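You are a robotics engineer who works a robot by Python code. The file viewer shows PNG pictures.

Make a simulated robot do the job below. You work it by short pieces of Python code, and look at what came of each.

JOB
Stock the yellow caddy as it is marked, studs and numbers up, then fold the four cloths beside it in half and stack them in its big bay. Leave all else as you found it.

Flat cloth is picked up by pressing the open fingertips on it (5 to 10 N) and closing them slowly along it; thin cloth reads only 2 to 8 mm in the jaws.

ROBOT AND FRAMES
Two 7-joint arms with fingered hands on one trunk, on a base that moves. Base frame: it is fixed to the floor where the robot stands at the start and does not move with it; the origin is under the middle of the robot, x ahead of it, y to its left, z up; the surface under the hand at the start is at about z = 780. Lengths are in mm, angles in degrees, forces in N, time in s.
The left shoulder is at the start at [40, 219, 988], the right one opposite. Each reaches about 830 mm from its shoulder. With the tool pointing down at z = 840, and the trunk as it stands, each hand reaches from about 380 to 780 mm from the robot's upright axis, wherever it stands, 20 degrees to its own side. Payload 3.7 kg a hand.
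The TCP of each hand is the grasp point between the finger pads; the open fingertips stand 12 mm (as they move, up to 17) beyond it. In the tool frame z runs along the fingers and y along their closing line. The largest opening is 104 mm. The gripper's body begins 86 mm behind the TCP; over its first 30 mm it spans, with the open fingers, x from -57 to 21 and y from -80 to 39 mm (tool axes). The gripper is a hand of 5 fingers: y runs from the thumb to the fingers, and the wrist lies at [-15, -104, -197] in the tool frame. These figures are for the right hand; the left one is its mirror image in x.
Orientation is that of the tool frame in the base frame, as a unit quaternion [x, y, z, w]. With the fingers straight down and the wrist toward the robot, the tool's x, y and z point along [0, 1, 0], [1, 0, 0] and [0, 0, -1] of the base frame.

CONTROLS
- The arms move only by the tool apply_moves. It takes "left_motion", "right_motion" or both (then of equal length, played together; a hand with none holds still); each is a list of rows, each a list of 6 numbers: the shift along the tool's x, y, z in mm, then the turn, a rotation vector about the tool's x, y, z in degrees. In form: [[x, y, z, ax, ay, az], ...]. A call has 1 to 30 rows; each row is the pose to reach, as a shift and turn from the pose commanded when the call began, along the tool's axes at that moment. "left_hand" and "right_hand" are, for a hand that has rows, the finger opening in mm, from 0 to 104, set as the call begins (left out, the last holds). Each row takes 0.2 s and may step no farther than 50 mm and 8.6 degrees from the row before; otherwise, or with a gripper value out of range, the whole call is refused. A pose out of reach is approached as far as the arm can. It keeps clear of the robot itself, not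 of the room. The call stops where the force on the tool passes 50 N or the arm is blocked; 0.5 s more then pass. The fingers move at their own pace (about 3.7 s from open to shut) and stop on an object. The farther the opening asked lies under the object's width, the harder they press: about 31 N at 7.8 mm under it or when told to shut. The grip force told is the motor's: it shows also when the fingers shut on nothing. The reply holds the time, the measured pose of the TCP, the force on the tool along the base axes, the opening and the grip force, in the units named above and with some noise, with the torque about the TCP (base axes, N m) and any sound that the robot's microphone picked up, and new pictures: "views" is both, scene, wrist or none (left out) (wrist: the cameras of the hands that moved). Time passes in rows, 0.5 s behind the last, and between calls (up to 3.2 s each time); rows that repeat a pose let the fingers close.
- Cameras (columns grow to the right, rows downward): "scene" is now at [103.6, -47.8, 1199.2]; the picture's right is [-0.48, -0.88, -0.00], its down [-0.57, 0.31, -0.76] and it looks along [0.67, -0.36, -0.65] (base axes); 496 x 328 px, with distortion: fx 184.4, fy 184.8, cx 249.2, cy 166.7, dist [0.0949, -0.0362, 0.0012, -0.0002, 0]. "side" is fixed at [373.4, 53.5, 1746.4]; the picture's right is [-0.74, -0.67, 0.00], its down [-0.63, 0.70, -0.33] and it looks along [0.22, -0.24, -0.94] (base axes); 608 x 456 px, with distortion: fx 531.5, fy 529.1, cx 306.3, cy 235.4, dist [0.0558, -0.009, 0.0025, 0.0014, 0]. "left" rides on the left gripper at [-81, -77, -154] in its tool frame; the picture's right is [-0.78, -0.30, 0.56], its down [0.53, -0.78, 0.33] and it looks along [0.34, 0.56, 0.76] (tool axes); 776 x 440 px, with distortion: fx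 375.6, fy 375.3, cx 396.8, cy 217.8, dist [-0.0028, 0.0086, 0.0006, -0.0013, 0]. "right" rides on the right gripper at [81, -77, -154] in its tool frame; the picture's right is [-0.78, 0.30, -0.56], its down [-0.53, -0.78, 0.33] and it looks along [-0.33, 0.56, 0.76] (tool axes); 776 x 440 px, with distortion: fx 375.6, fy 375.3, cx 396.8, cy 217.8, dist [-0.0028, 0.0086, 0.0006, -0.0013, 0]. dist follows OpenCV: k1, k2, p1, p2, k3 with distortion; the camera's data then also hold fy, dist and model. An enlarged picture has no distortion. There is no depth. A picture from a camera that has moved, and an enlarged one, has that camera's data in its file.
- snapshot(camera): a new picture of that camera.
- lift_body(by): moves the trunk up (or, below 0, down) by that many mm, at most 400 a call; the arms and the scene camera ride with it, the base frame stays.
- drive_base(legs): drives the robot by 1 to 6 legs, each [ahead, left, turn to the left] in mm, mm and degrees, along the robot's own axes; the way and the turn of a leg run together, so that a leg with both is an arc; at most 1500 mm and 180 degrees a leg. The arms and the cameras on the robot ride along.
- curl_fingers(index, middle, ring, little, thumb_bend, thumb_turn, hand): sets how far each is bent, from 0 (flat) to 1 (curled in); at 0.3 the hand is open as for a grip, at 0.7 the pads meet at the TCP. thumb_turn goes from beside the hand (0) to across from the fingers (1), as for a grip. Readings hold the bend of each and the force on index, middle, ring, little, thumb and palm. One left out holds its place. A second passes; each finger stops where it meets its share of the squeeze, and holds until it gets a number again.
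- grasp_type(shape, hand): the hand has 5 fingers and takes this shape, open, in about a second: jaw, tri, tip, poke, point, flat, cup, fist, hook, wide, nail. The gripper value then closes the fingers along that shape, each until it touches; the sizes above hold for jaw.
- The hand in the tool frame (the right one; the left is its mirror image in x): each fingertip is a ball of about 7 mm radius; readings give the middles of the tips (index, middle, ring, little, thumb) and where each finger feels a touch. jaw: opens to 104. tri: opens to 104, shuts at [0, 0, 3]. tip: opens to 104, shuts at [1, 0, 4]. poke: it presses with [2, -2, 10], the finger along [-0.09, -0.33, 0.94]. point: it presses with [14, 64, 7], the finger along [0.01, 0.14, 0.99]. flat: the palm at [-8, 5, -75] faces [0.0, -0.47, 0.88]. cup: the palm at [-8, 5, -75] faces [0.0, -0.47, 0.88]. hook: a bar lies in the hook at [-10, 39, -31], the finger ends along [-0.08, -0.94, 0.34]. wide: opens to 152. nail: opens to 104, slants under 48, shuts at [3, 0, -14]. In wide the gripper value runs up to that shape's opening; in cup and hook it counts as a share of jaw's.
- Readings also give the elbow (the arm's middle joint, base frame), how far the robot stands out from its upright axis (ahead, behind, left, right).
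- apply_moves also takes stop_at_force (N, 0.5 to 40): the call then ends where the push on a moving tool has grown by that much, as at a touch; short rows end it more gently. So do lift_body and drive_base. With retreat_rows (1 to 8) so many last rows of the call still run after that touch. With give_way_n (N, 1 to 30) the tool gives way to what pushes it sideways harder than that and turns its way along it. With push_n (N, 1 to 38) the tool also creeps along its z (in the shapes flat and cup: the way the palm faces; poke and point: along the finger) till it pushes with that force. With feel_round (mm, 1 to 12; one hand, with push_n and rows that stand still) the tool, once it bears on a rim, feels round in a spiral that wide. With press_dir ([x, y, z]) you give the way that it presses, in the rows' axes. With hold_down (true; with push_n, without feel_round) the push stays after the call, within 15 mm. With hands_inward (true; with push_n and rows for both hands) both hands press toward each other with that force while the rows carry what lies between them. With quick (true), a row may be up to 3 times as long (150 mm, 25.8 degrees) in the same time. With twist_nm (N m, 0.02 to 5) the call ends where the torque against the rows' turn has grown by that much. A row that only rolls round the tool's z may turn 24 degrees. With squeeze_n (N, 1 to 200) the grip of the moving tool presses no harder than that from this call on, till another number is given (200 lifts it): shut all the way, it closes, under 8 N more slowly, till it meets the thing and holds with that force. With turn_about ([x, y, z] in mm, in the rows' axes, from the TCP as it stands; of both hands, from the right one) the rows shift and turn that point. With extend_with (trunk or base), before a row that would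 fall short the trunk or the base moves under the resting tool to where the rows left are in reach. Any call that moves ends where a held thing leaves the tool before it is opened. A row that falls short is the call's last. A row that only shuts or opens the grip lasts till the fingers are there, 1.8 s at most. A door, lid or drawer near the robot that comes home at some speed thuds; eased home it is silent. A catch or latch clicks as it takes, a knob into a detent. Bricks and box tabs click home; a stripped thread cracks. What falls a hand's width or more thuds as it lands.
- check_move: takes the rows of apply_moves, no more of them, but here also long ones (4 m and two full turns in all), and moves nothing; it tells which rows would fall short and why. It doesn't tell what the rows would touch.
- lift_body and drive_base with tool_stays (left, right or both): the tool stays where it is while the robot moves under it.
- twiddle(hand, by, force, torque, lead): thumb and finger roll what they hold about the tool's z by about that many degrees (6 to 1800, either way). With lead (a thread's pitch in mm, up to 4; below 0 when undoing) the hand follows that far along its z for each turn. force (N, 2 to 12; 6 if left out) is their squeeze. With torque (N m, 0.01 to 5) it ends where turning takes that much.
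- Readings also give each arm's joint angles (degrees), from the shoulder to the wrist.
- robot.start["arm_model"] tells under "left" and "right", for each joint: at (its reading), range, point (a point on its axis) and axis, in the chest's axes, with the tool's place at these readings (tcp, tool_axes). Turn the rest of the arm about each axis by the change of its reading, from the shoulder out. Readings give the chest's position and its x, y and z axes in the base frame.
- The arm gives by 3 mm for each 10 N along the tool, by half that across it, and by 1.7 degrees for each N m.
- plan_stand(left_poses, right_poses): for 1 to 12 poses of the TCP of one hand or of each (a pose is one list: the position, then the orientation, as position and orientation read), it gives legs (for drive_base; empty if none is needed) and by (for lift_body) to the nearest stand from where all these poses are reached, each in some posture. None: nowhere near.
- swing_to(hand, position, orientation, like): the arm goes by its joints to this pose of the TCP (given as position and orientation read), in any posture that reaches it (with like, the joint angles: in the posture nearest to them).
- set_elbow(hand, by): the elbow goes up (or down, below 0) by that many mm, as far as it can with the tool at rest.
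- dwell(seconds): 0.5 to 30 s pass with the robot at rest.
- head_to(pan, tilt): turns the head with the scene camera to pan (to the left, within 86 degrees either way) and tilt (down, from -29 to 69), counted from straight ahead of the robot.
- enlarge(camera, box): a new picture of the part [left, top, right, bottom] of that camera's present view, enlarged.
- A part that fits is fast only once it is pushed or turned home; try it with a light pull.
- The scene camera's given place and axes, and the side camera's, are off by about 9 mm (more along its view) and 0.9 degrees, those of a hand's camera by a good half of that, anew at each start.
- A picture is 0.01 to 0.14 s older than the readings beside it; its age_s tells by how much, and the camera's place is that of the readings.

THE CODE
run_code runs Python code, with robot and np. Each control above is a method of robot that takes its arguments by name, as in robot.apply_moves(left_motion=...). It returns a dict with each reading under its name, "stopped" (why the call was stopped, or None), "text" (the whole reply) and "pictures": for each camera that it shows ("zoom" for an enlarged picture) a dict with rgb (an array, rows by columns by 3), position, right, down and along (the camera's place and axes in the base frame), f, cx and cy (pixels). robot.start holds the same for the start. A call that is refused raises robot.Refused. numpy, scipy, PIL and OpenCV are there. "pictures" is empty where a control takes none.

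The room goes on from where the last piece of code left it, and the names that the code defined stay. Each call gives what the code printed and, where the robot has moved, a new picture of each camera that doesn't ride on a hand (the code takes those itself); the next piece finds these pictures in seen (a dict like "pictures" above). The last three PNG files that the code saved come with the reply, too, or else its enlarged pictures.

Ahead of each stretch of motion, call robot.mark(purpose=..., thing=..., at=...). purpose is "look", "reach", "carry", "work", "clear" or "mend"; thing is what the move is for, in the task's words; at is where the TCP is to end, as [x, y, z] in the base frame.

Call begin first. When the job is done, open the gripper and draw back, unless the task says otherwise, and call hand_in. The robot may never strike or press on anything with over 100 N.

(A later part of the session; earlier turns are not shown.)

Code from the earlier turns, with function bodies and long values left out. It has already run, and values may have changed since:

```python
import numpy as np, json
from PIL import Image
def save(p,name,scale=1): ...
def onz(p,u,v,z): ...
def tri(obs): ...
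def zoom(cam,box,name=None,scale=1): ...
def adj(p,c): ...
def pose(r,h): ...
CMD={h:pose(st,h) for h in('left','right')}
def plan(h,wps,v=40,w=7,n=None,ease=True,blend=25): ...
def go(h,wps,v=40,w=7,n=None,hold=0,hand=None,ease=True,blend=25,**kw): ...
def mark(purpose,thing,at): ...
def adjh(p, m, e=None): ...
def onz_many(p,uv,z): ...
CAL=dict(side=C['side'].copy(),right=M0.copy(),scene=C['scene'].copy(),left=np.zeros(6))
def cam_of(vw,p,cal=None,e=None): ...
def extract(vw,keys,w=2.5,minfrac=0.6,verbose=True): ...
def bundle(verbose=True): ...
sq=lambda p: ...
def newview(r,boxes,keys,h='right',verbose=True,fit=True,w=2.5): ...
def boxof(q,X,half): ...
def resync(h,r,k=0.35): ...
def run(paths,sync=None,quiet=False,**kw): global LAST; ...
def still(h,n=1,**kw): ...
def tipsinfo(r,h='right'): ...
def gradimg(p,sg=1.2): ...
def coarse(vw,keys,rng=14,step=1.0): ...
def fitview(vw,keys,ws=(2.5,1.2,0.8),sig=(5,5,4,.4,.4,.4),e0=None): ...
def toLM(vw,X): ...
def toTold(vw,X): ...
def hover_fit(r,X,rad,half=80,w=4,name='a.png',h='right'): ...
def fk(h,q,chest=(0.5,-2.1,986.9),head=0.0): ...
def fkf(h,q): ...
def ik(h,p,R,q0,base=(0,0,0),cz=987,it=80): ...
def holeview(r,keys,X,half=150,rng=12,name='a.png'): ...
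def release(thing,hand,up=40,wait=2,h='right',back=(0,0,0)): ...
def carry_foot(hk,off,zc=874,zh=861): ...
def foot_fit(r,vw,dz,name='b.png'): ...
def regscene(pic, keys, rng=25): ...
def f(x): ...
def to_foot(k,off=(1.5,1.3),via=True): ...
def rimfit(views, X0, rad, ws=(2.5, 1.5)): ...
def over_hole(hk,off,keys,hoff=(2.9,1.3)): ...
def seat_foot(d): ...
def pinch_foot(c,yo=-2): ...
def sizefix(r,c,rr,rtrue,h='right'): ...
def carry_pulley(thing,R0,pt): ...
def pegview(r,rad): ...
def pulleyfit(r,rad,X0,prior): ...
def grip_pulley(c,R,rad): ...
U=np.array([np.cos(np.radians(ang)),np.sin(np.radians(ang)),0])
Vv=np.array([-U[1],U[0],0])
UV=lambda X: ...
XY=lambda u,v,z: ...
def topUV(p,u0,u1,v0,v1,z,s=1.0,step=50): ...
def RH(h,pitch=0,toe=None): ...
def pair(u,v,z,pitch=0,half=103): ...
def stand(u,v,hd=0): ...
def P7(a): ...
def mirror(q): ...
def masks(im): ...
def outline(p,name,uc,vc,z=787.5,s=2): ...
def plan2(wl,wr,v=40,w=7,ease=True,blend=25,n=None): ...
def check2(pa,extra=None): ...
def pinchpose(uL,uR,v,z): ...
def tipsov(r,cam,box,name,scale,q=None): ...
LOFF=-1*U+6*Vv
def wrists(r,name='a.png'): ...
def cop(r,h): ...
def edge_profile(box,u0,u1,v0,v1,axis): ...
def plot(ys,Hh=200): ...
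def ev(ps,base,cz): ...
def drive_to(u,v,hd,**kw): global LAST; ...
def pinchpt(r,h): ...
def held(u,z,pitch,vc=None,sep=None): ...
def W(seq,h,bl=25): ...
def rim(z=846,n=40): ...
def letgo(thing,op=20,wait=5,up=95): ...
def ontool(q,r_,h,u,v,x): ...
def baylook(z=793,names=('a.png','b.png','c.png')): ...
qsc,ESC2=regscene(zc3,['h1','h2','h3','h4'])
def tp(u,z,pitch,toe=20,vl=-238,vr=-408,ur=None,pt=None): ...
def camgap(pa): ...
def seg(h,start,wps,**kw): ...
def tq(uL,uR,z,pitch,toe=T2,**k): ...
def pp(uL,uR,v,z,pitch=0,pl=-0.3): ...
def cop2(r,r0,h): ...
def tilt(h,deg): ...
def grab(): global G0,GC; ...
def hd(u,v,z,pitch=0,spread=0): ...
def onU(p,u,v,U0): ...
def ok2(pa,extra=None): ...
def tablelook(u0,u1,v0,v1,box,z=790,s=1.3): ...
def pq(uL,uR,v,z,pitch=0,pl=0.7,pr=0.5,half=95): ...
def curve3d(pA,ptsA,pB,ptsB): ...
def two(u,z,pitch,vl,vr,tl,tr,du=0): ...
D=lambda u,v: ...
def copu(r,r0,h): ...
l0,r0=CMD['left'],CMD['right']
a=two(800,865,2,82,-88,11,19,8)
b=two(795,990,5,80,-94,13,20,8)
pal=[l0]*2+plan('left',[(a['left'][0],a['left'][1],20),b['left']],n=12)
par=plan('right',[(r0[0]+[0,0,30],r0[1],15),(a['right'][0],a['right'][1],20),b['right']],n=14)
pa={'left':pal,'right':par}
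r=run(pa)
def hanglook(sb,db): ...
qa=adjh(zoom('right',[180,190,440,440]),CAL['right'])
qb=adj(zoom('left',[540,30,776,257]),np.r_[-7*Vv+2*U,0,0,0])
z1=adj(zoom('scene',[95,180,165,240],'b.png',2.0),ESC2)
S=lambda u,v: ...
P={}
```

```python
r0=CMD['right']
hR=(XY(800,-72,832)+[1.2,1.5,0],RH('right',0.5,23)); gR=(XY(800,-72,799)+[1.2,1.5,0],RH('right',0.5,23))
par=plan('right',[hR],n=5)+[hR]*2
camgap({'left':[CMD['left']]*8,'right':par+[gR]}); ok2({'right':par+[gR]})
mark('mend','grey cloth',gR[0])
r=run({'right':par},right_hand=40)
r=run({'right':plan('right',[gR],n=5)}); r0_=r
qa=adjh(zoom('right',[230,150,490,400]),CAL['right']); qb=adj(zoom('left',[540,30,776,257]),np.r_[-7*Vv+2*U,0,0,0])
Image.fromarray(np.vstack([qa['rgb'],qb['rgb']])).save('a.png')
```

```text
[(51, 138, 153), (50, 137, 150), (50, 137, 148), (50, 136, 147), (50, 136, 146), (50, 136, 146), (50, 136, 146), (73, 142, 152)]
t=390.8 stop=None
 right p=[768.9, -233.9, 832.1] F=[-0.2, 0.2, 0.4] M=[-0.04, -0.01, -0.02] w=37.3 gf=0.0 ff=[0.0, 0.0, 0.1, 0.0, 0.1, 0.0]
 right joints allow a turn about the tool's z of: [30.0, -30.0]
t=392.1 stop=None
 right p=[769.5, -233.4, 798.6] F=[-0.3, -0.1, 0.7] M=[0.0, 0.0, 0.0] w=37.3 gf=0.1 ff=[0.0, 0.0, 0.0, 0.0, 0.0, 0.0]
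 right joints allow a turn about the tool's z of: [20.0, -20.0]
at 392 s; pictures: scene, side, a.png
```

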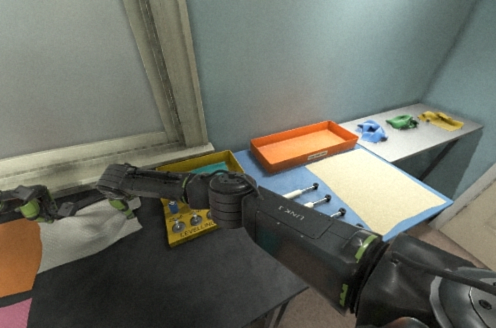

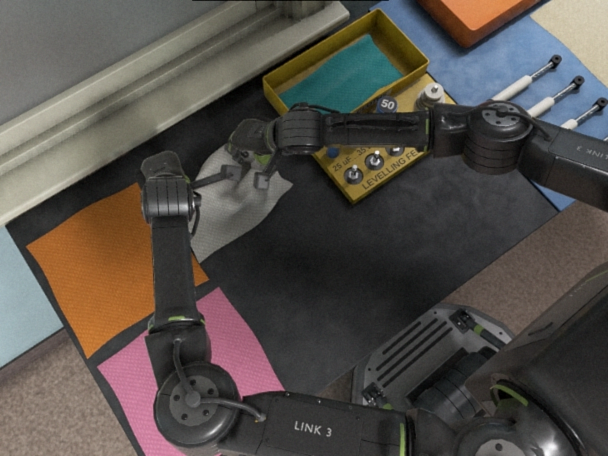

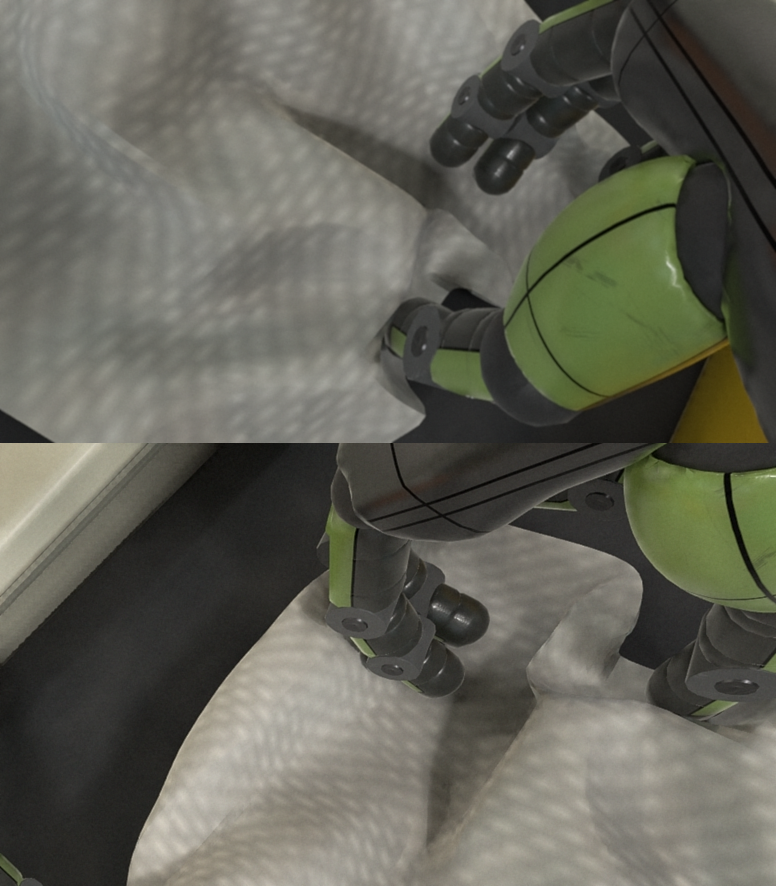

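```python
gR=(XY(799,-66,797)+[1.2,1.5,0],RH('right',0.5,23))
mark('work','grey cloth',gR[0])
r=run({'right':[gR]*4},push_n=3); cop2(r,r0_,'right')
r=run({'right':[CMD['right']]*9},right_hand=0,squeeze_n=22,push_n=2.5); tipsinfo(r,'right')
qa=adjh(zoom('right',[230,150,490,400]),CAL['right']); qb=adj(zoom('left',[540,30,776,257]),np.r_[-7*Vv+2*U,0,0,0])
Image.fromarray(np.vstack([qa['rgb'],qb['rgb']])).save('a.png')
```

```text
t=393.1 stop=None
 right p=[769.5, -227.5, 795.0] F=[0.1, -0.1, 3.2] M=[-0.01, 0.06, 0.01] w=37.6 gf=0.1 ff=[0.0, 0.0, 0.0, 0.1, 0.0, 0.0]
 right joints allow a turn about the tool's z of: [20.0, -20.0]
right F [0.4 0.1 2.5] cop u,v [-24.  -9.] tips [[821.0, -45.7, 791.3], [827.8, -61.5, 791.2], [774.4, -75.3, 791.9]]
t=396.8 stop=None
 right p=[769.9, -227.4, 795.8] F=[-1.3, 0.8, 2.3] M=[-0.06, -0.03, -0.03] w=0.0 gf=21.6 ff=[0.0, 0.1, 0.1, 0.1, 0.0, 0.1]
 right joints allow a turn about the tool's z of: [20.0, -20.0]
  tips [[9.0, 0.9, 4.1], [-8.4, 3.5, 4.5], [-0.2, -10.7, 3.5]]
at 398 s; pictures: scene, side, a.png
```

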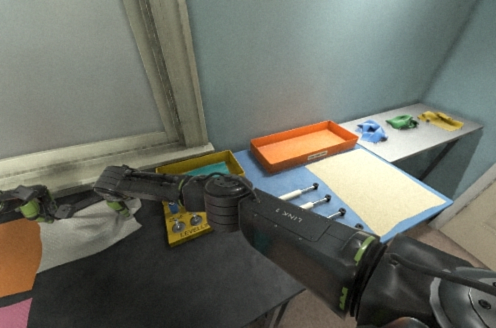

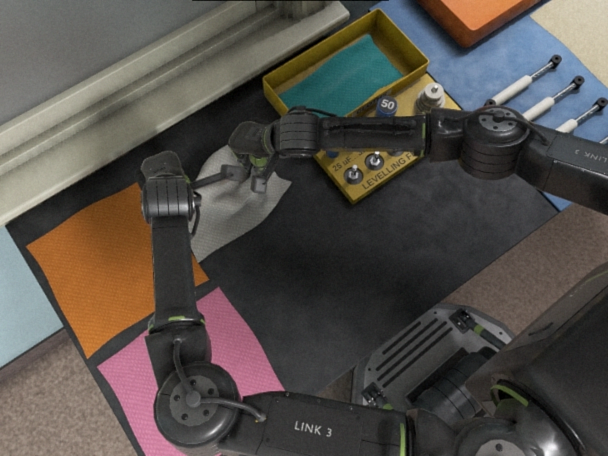

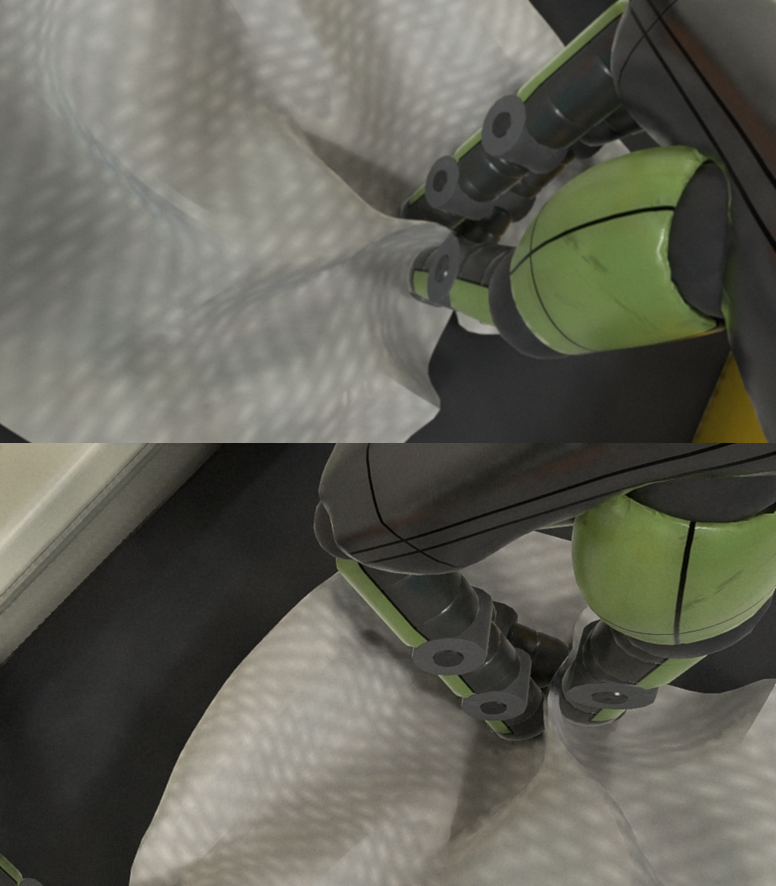

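```python
l0,r0=CMD['left'],CMD['right']
a=two(800,885,2,82,-84,15,25,6); b=two(795,990,5,80,-92,16,24,6)
pal=[l0]*4+plan('left',[(a['left'][0],a['left'][1],15),b['left']],n=12)
par=plan('right',[(r0[0]+[0,0,30]-6*Vv,r0[1],15),(XY(798,-81,860),a['right'][1],15),(a['right'][0],a['right'][1],10),b['right']],n=16)
pa={'left':pal,'right':par}; camgap(pa); ok2(pa)
mark('work','grey cloth',b['right'][0])
if 1:
    r=run(pa); tipsinfo(r,'left'); tipsinfo(r,'right')
    qL,qR,z1,z2=hanglook([0,140,150,239],[150,70,330,220])
```

```text
[(68, 137, 148), (61, 139, 147), (55, 138, 148), (54, 138, 152), (58, 141, 159), (63, 145, 163), (65, 149, 164), (66, 151, 165), (67, 151, 165), (67, 152, 166), (68, 153, 167), (69, 154, 167), (69, 154, 168), (70, 155, 169), (71, 156, 169), (71, 156, 169)]
t=401.7 stop=None
 left p=[797.7, -79.9, 989.6] F=[-0.1, -0.9, 0.0] M=[0.02, 0.03, 0.04] w=0.0 gf=22.0 ff=[0.0, 0.0, 0.0, 0.0, 0.1, 0.1]
 right p=[756.4, -250.9, 990.0] F=[-0.1, 0.6, 0.2] M=[0.01, -0.02, 0.0] w=0.0 gf=21.9 ff=[0.0, 0.0, 0.1, 0.1, 0.0, 0.0]
 left joints allow a turn about the tool's z of: [0.0, -120.0] | right joints allow a turn about the tool's z of: [50.0, -50.0]
  tips [[-8.1, -1.1, 3.2], [9.4, -2.7, 2.0], [0.2, -12.4, 2.7]]
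  tips [[9.0, 0.9, 4.1], [-8.0, 2.3, 4.2], [-0.2, -10.7, 3.5]]
at 403 s; pictures: scene, side, a.png, b.png, c.png
```

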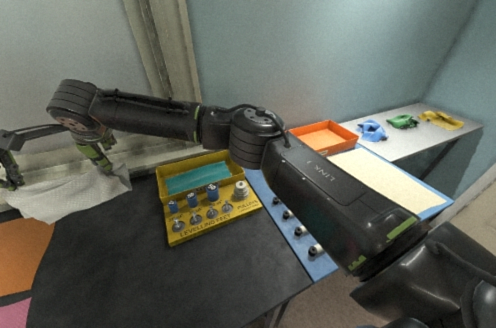

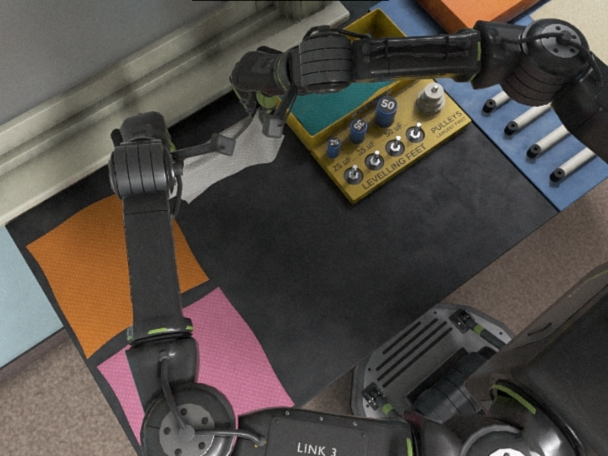

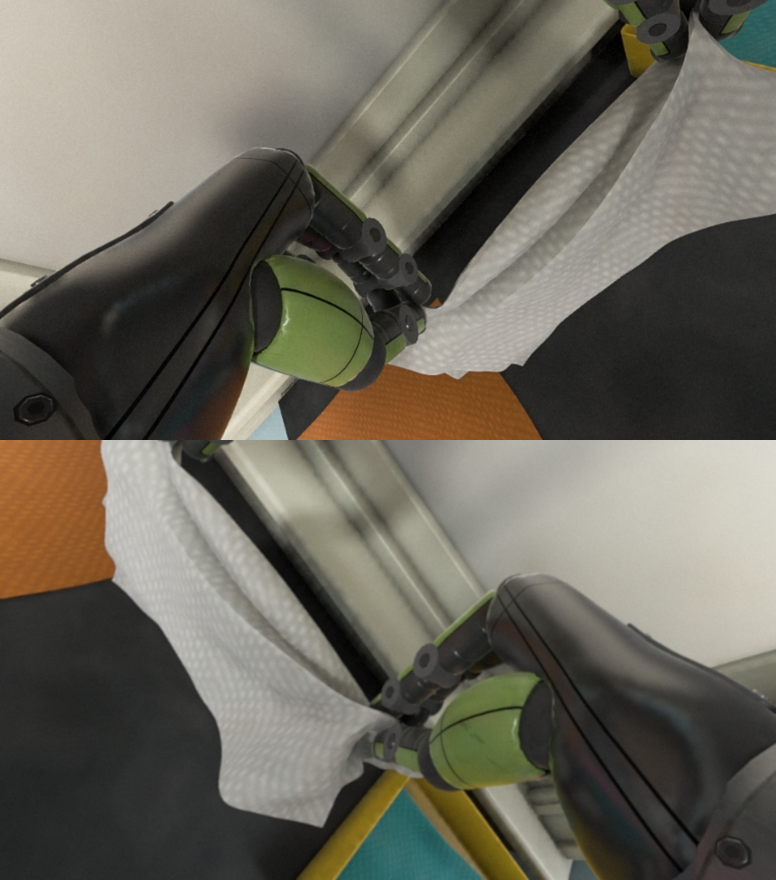

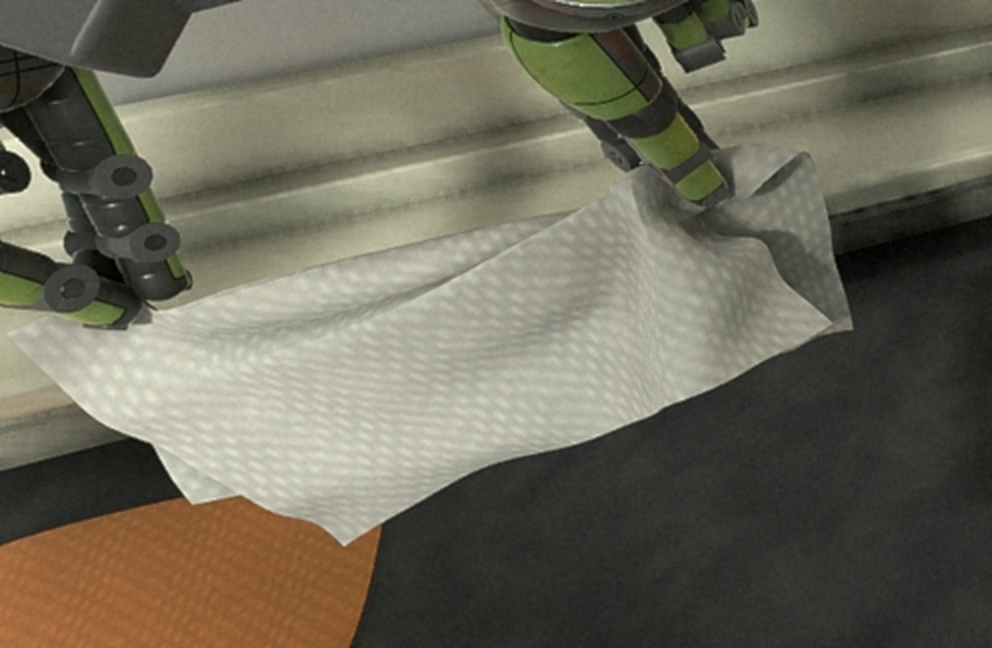

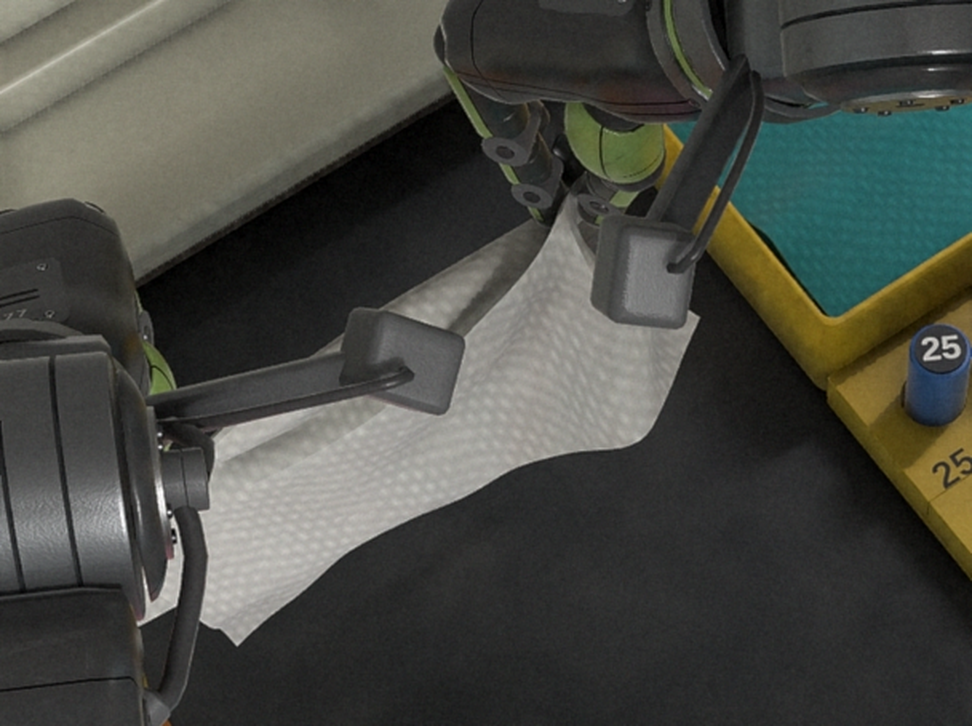

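```python
S=lambda u,v:(z1,u/2,v/2); D=lambda u,v:(z2,u/1.6,v/1.6)
for n,obs in dict(nearL=[S(344,545),D(237,645),(qL,524,364),(qR,112,140)],farL=[S(193,503),(qL,458,378),(qR,103,63)],nearR=[S(830,324),D(698,318),(qR,321,386)],bulge=[S(655,412),D(640,440),(qR,224,362)],topR=[S(635,170),D(568,197)]).items():
    X,res=tri(obs); print(n,UV(X).round(1),res)
print('farR',[onU(z1,852/2,330/2,u).round() for u in(775,790,805,820)])
print('foldL',[onU(z1,10/2,335/2,u).round() for u in(780,790,805)])
```

```text
nearL [773.4  81.  858.6] [2.1, 1.2, 1.5, 3.0]
farL [787.  115.9 889.3] [2.3, 2.4, 2.3]
nearR [ 759.  -120.3  915.3] [0.4, 1.7, 1.5]
bulge [721.9 -69.2 932.1] [5.1, 3.1, 3.4]
topR [ 776.1  -85.4 1002.7] [2.0, 2.0]
farR [array([ 775., -121.,  894.]), array([ 790., -117.,  881.]), array([ 805., -113.,  868.]), array([ 820., -108.,  855.])]
foldL [array([780., 103., 989.]), array([790., 110., 983.]), array([805., 122., 972.])]
at 403 s; pictures: none, as the robot has not moved
```

```python
def bay(u,z,pitch,vc=-328,sep=171,tl=17,tr=23,du=6): return two(u,z,pitch,vc+sep/2,vc-sep/2,tl,tr,du)
c0=bay(800,1006,7,vc=-60); c1=bay(802,1006,10,vc=-310); c2=bay(795,965,12)
pa=plan2(W([c0,c1,c2],'left',35),W([c0,c1,c2],'right',35),n=18)
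lay=[bay(780,934,13),bay(800,913,14),bay(880,838,20),bay(898,820,22)]
keep=dict(CMD); CMD.update(c2); pl=plan2(W(lay,'left',12),W(lay,'right',12),n=11); CMD.update(keep)
ok2({h:pa[h]+pl[h] for h in pa}); camgap({h:pa[h][::3] for h in pa})
print([UV(p).round().tolist() for p,R in pa['left']])
mark('carry','grey cloth',lay[-1]['right'][0])
r=run(pa)
qL,qR,z1,z2=hanglook([120,110,270,209],[250,0,450,170])
```

```text
[(70, 155, 169), (70, 157, 168), (70, 157, 168), (70, 157, 167), (70, 156, 167), (70, 156, 167)]
[[798.0, 78.0, 992.0], [799.0, 61.0, 997.0], [801.0, 41.0, 1002.0], [802.0, 20.0, 1005.0], [802.0, -2.0, 1006.0], [802.0, -23.0, 1006.0], [803.0, -45.0, 1006.0], [803.0, -66.0, 1006.0], [803.0, -88.0, 1006.0], [803.0, -109.0, 1006.0], [803.0, -130.0, 1006.0], [803.0, -152.0, 1006.0], [804.0, -173.0, 1006.0], [804.0, -195.0, 1006.0], [803.0, -215.0, 1001.0], [800.0, -228.0, 984.0], [798.0, -234.0, 971.0], [797.0, -236.0, 965.0]]
t=407.5 stop=None
 left p=[730.5, -395.8, 964.4] F=[0.0, -0.7, -0.1] M=[-0.01, 0.03, 0.03] w=0.0 gf=22.2 ff=[0.0, 0.1, 0.1, 0.0, 0.1, 0.0]
 right p=[690.4, -566.1, 964.7] F=[-0.2, 1.0, 0.1] M=[-0.04, -0.03, -0.04] w=0.0 gf=22.2 ff=[0.0, 0.1, 0.0, 0.0, 0.0, 0.1]
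 left joints allow a turn about the tool's z of: [30.0, -80.0] | right joints allow a turn about the tool's z of: [160.0, -100.0]
at 408 s; pictures: scene, side, a.png, b.png, c.png
```

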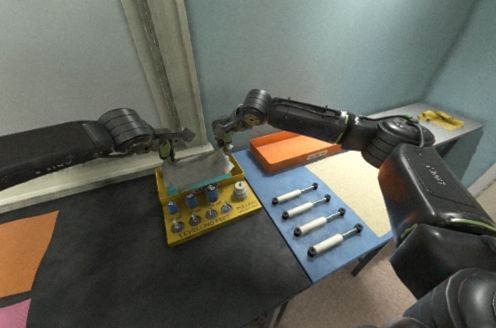

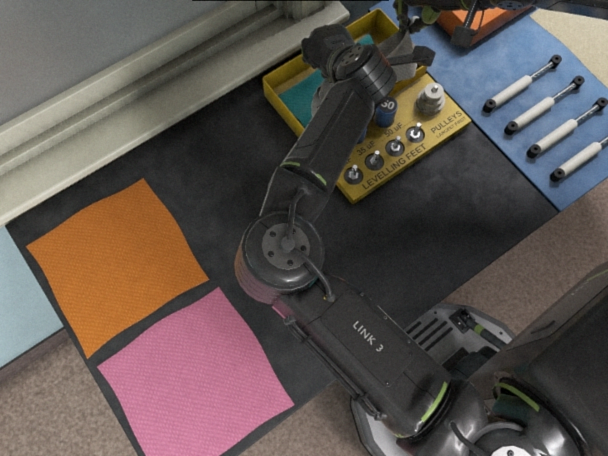

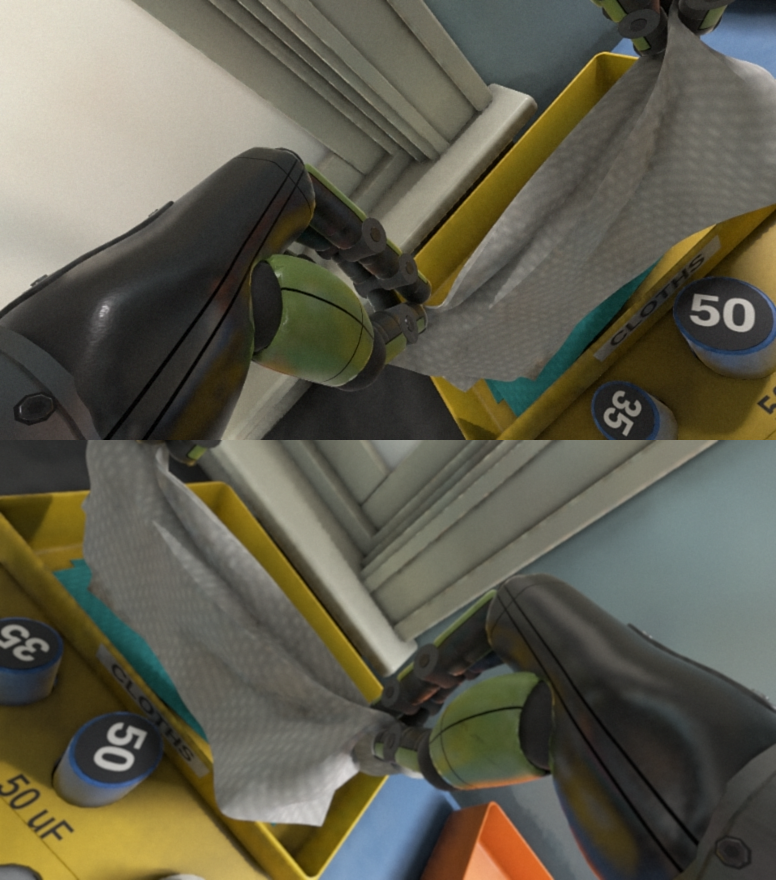

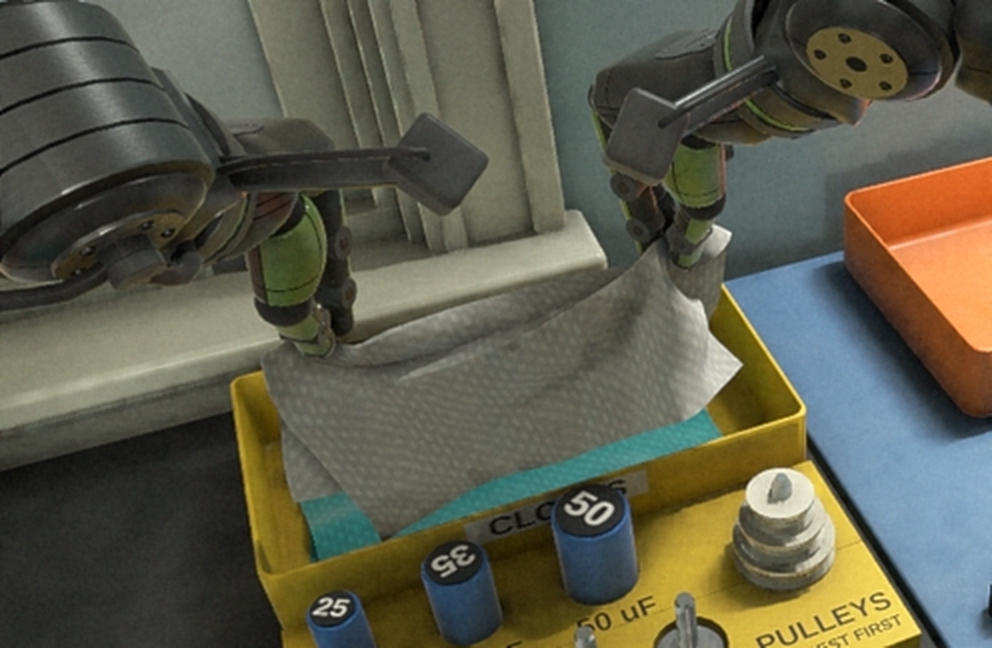

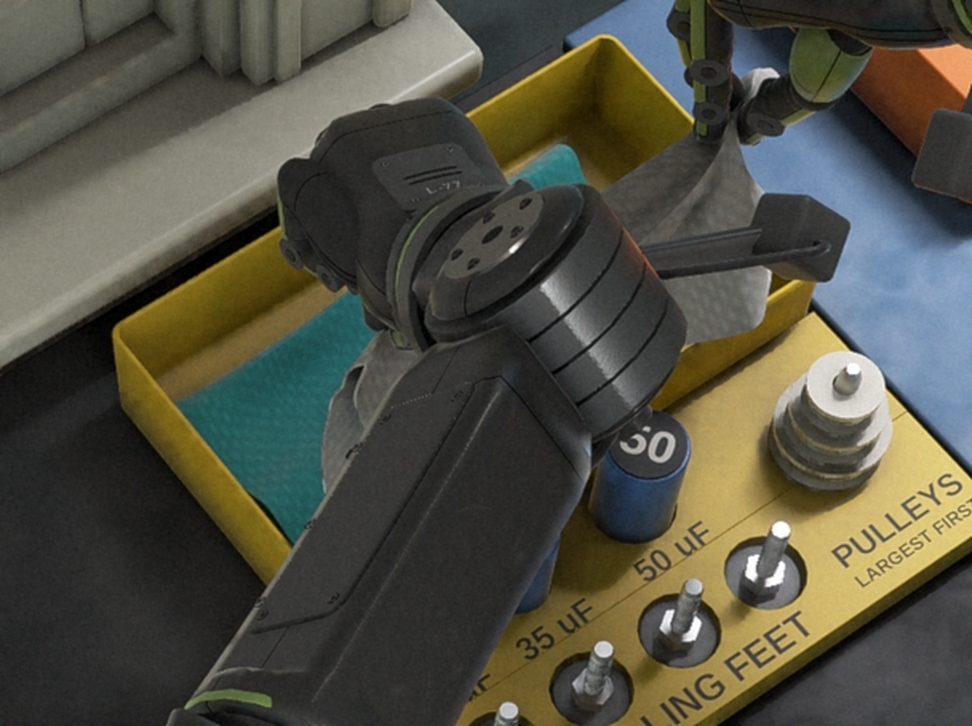

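```python
lay=[bay(784,934,13),bay(803,913,14),bay(878,842,20),bay(897,824,22)]
pl=plan2(W(lay,'left',12),W(lay,'right',12),n=16); ok2(pl)
r=run(pl)
qL,qR,zsd=baylook(800)
z1=adj(zoom('scene',[145,135,265,215],'b.png',2.0),ESC2)
```

```text
t=412.1 stop=None
 left p=[831.3, -416.6, 824.9] F=[0.1, 0.0, 0.1] M=[-0.02, 0.05, -0.01] w=0.0 gf=22.3 ff=[0.1, 0.1, 0.0, 0.1, 0.1, 0.1]
 right p=[791.2, -587.6, 823.9] F=[-0.4, 0.3, 0.6] M=[-0.02, 0.02, -0.03] w=0.0 gf=22.3 ff=[0.1, 0.0, 0.0, 0.1, 0.0, 0.0]
 left joints allow a turn about the tool's z of: [10.0, -40.0] | right joints allow a turn about the tool's z of: [110.0, 0.0]
at 412 s; pictures: scene, side, a.png, c.png, b.png
```

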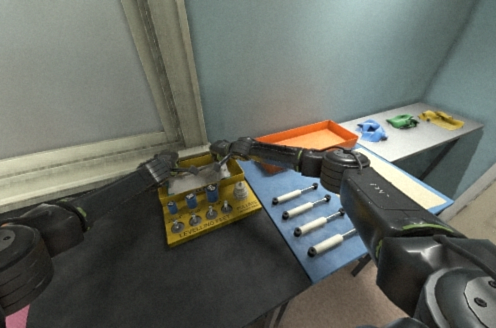

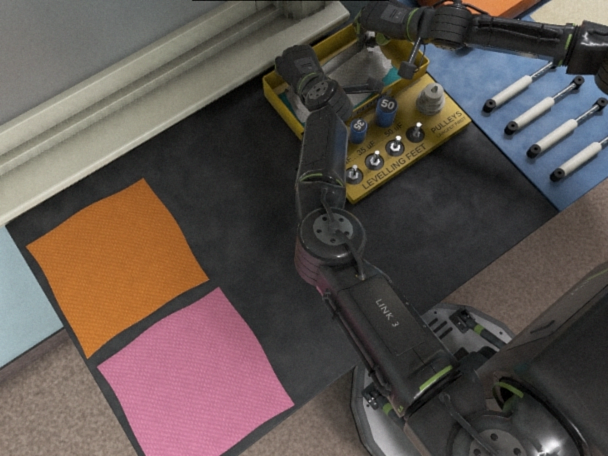

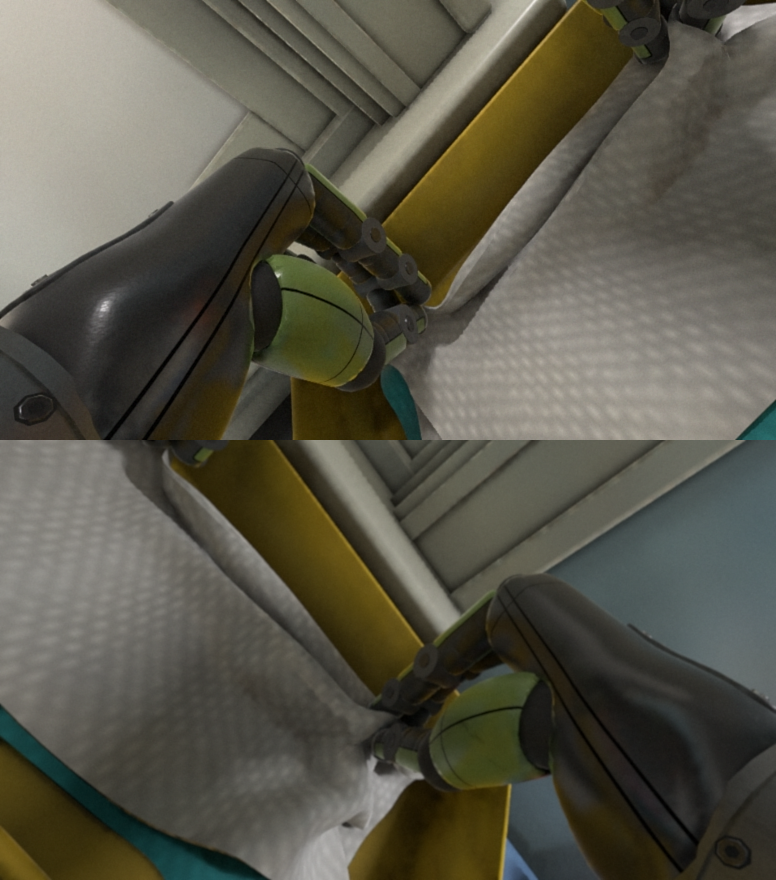

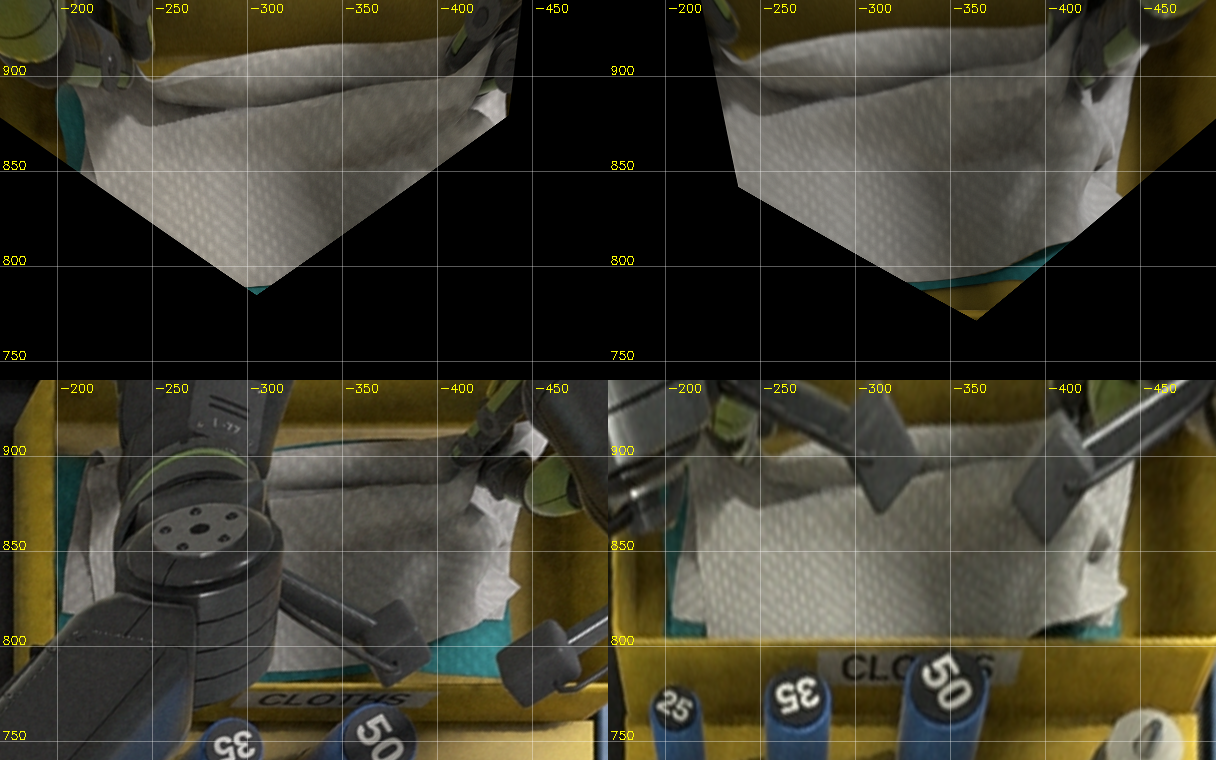

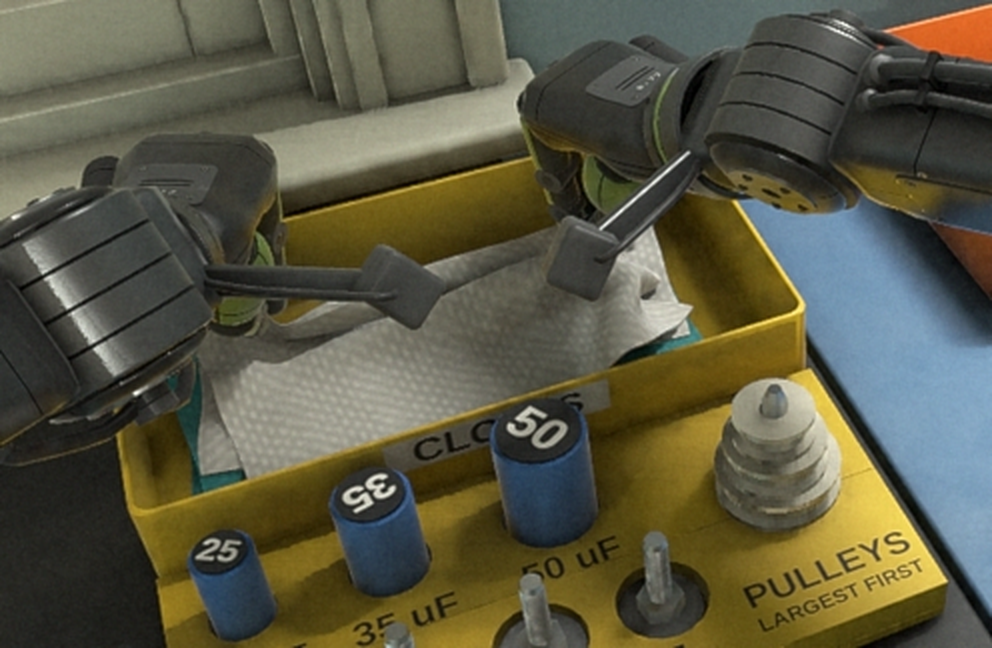

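```python
seq=[bay(850,872,18),bay(798,916,14),bay(790,921,13)]
pl=plan2(W(seq,'left',12),W(seq,'right',12),n=11)
seq2=[bay(791,897,13),bay(808,884,14),bay(872,838,19),bay(889,824,21)]
keep=dict(CMD); CMD.update(seq[-1]); p2=plan2(W(seq2,'left',8),W(seq2,'right',8),n=17); CMD.update(keep)
pa={h:pl[h]+[pl[h][-1]]*1+p2[h] for h in pl}; ok2(pa)
mark('mend','grey cloth',seq2[-1]['right'][0])
r=run(pa)
qL,qR,zsd=baylook(800)
z1=adj(zoom('scene',[145,135,265,215],'b.png',2.0),ESC2)
```

```text
t=418.4 stop=None
 left p=[823.9, -414.2, 823.9] F=[-0.1, 0.0, -0.1] M=[-0.05, 0.02, -0.01] w=0.0 gf=21.6 ff=[0.0, 0.1, 0.1, 0.1, 0.0, 0.0]
 right p=[783.3, -585.3, 824.0] F=[-0.8, 0.0, 0.5] M=[0.03, -0.03, 0.0] w=0.0 gf=21.5 ff=[0.0, 0.0, 0.1, 0.0, 0.1, 0.1]
 left joints allow a turn about the tool's z of: [10.0, -40.0] | right joints allow a turn about the tool's z of: [110.0, 0.0]
at 419 s; pictures: scene, side, a.png, c.png, b.png
```

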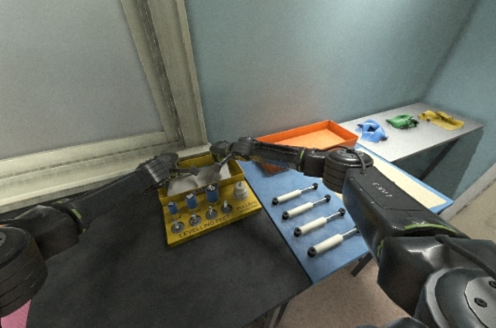

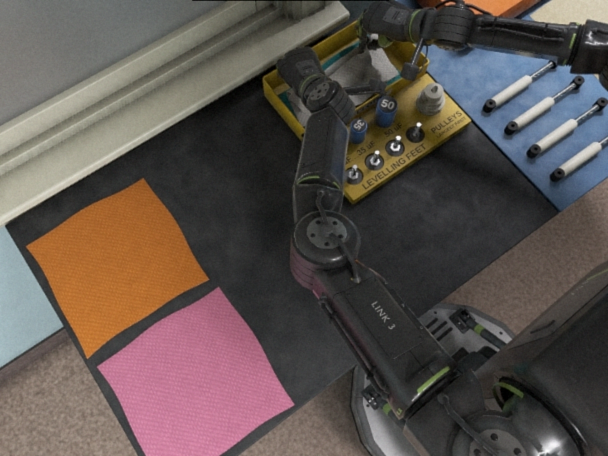

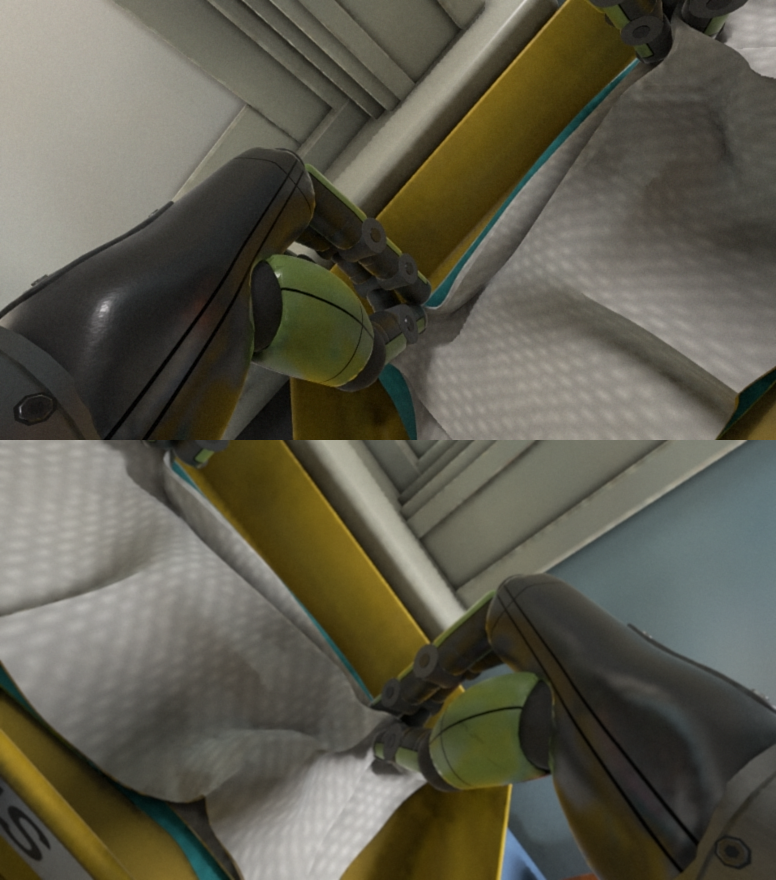

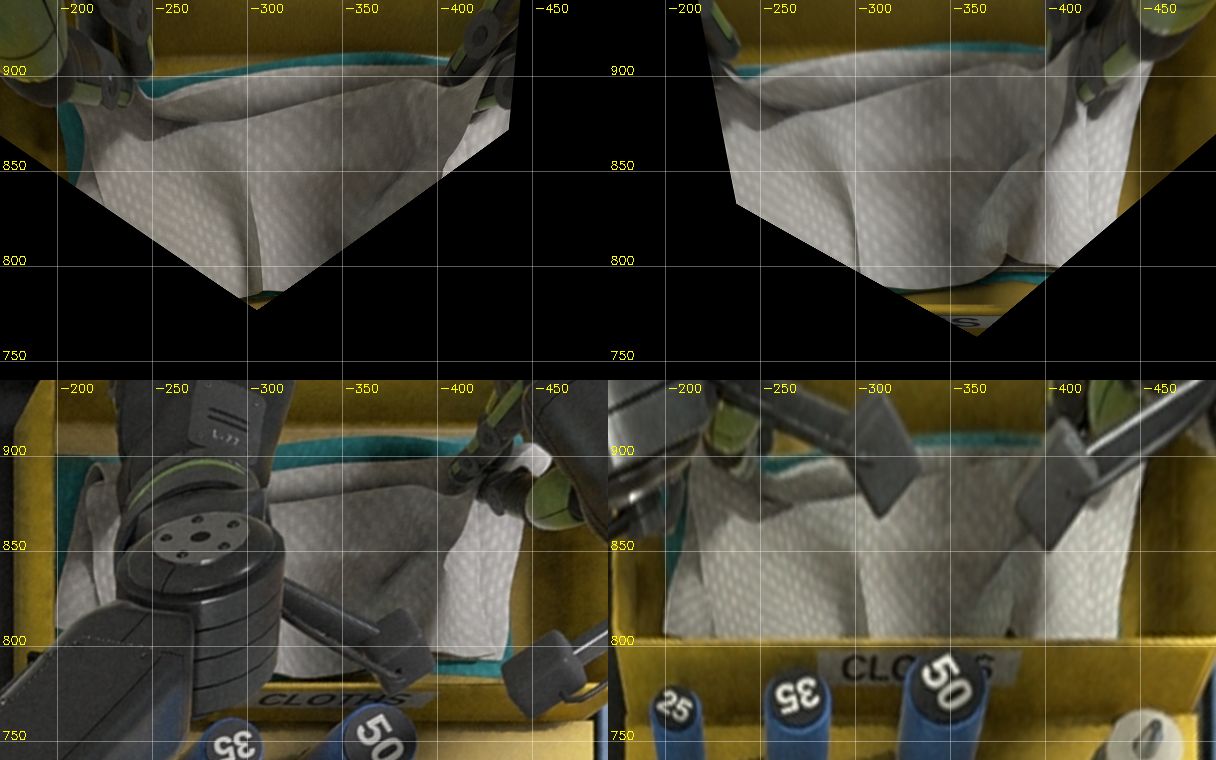

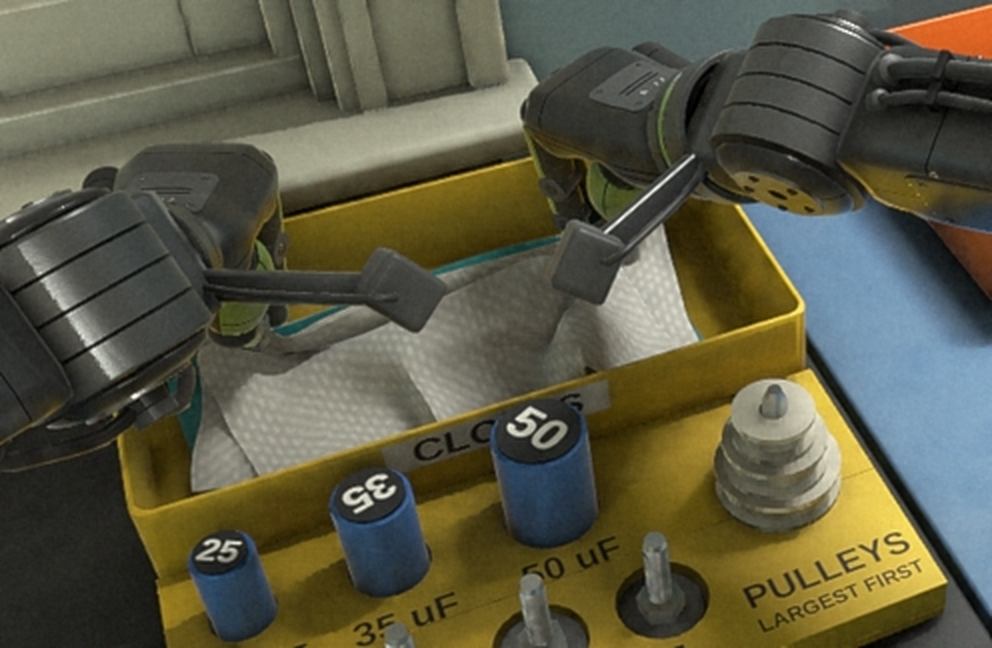

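```python
pa={}
eL=(XY(815,-225,900)+LOFF,RH('left',4,24)); eR=(XY(815,-440,935),RH('right',8,23))
for h,e in(('left',eL),('right',eR)):
    p,R=CMD[h]; p1=p-3*U+[0,0,1]
    pa[h]=[(p*0.5+p1*0.5,R)]+[(p1,R)]*4+seg(h,(p1,R),[(p1-4*U+[0,0,48],R,18),e],n=8)
ok2(pa); camgap({h:pa[h][::3] for h in pa}); mark('clear','grey cloth',eR[0])
r=run(pa,left_hand=18,right_hand=18)
qL,qR,zsd=baylook(803)
```

```text
[(70, 157, 168), (70, 157, 168), (70, 156, 168), (101, 186, 193), (130, 212, 219)]
t=421.5 stop=None
 left p=[751.0, -381.6, 900.4] F=[0.2, 0.2, -0.3] M=[-0.04, 0.01, -0.01] w=19.1 gf=0.0 ff=[0.0, 0.0, 0.1, 0.0, 0.0, 0.0]
 right p=[706.6, -598.3, 934.8] F=[-0.3, 0.0, 0.4] M=[0.0, -0.01, -0.01] w=19.5 gf=0.1 ff=[0.0, 0.1, 0.0, 0.0, 0.1, 0.0]
 left joints allow a turn about the tool's z of: [10.0, -80.0] | right joints allow a turn about the tool's z of: [140.0, -70.0]
at 422 s; pictures: scene, side, b.png, a.png, c.png
```

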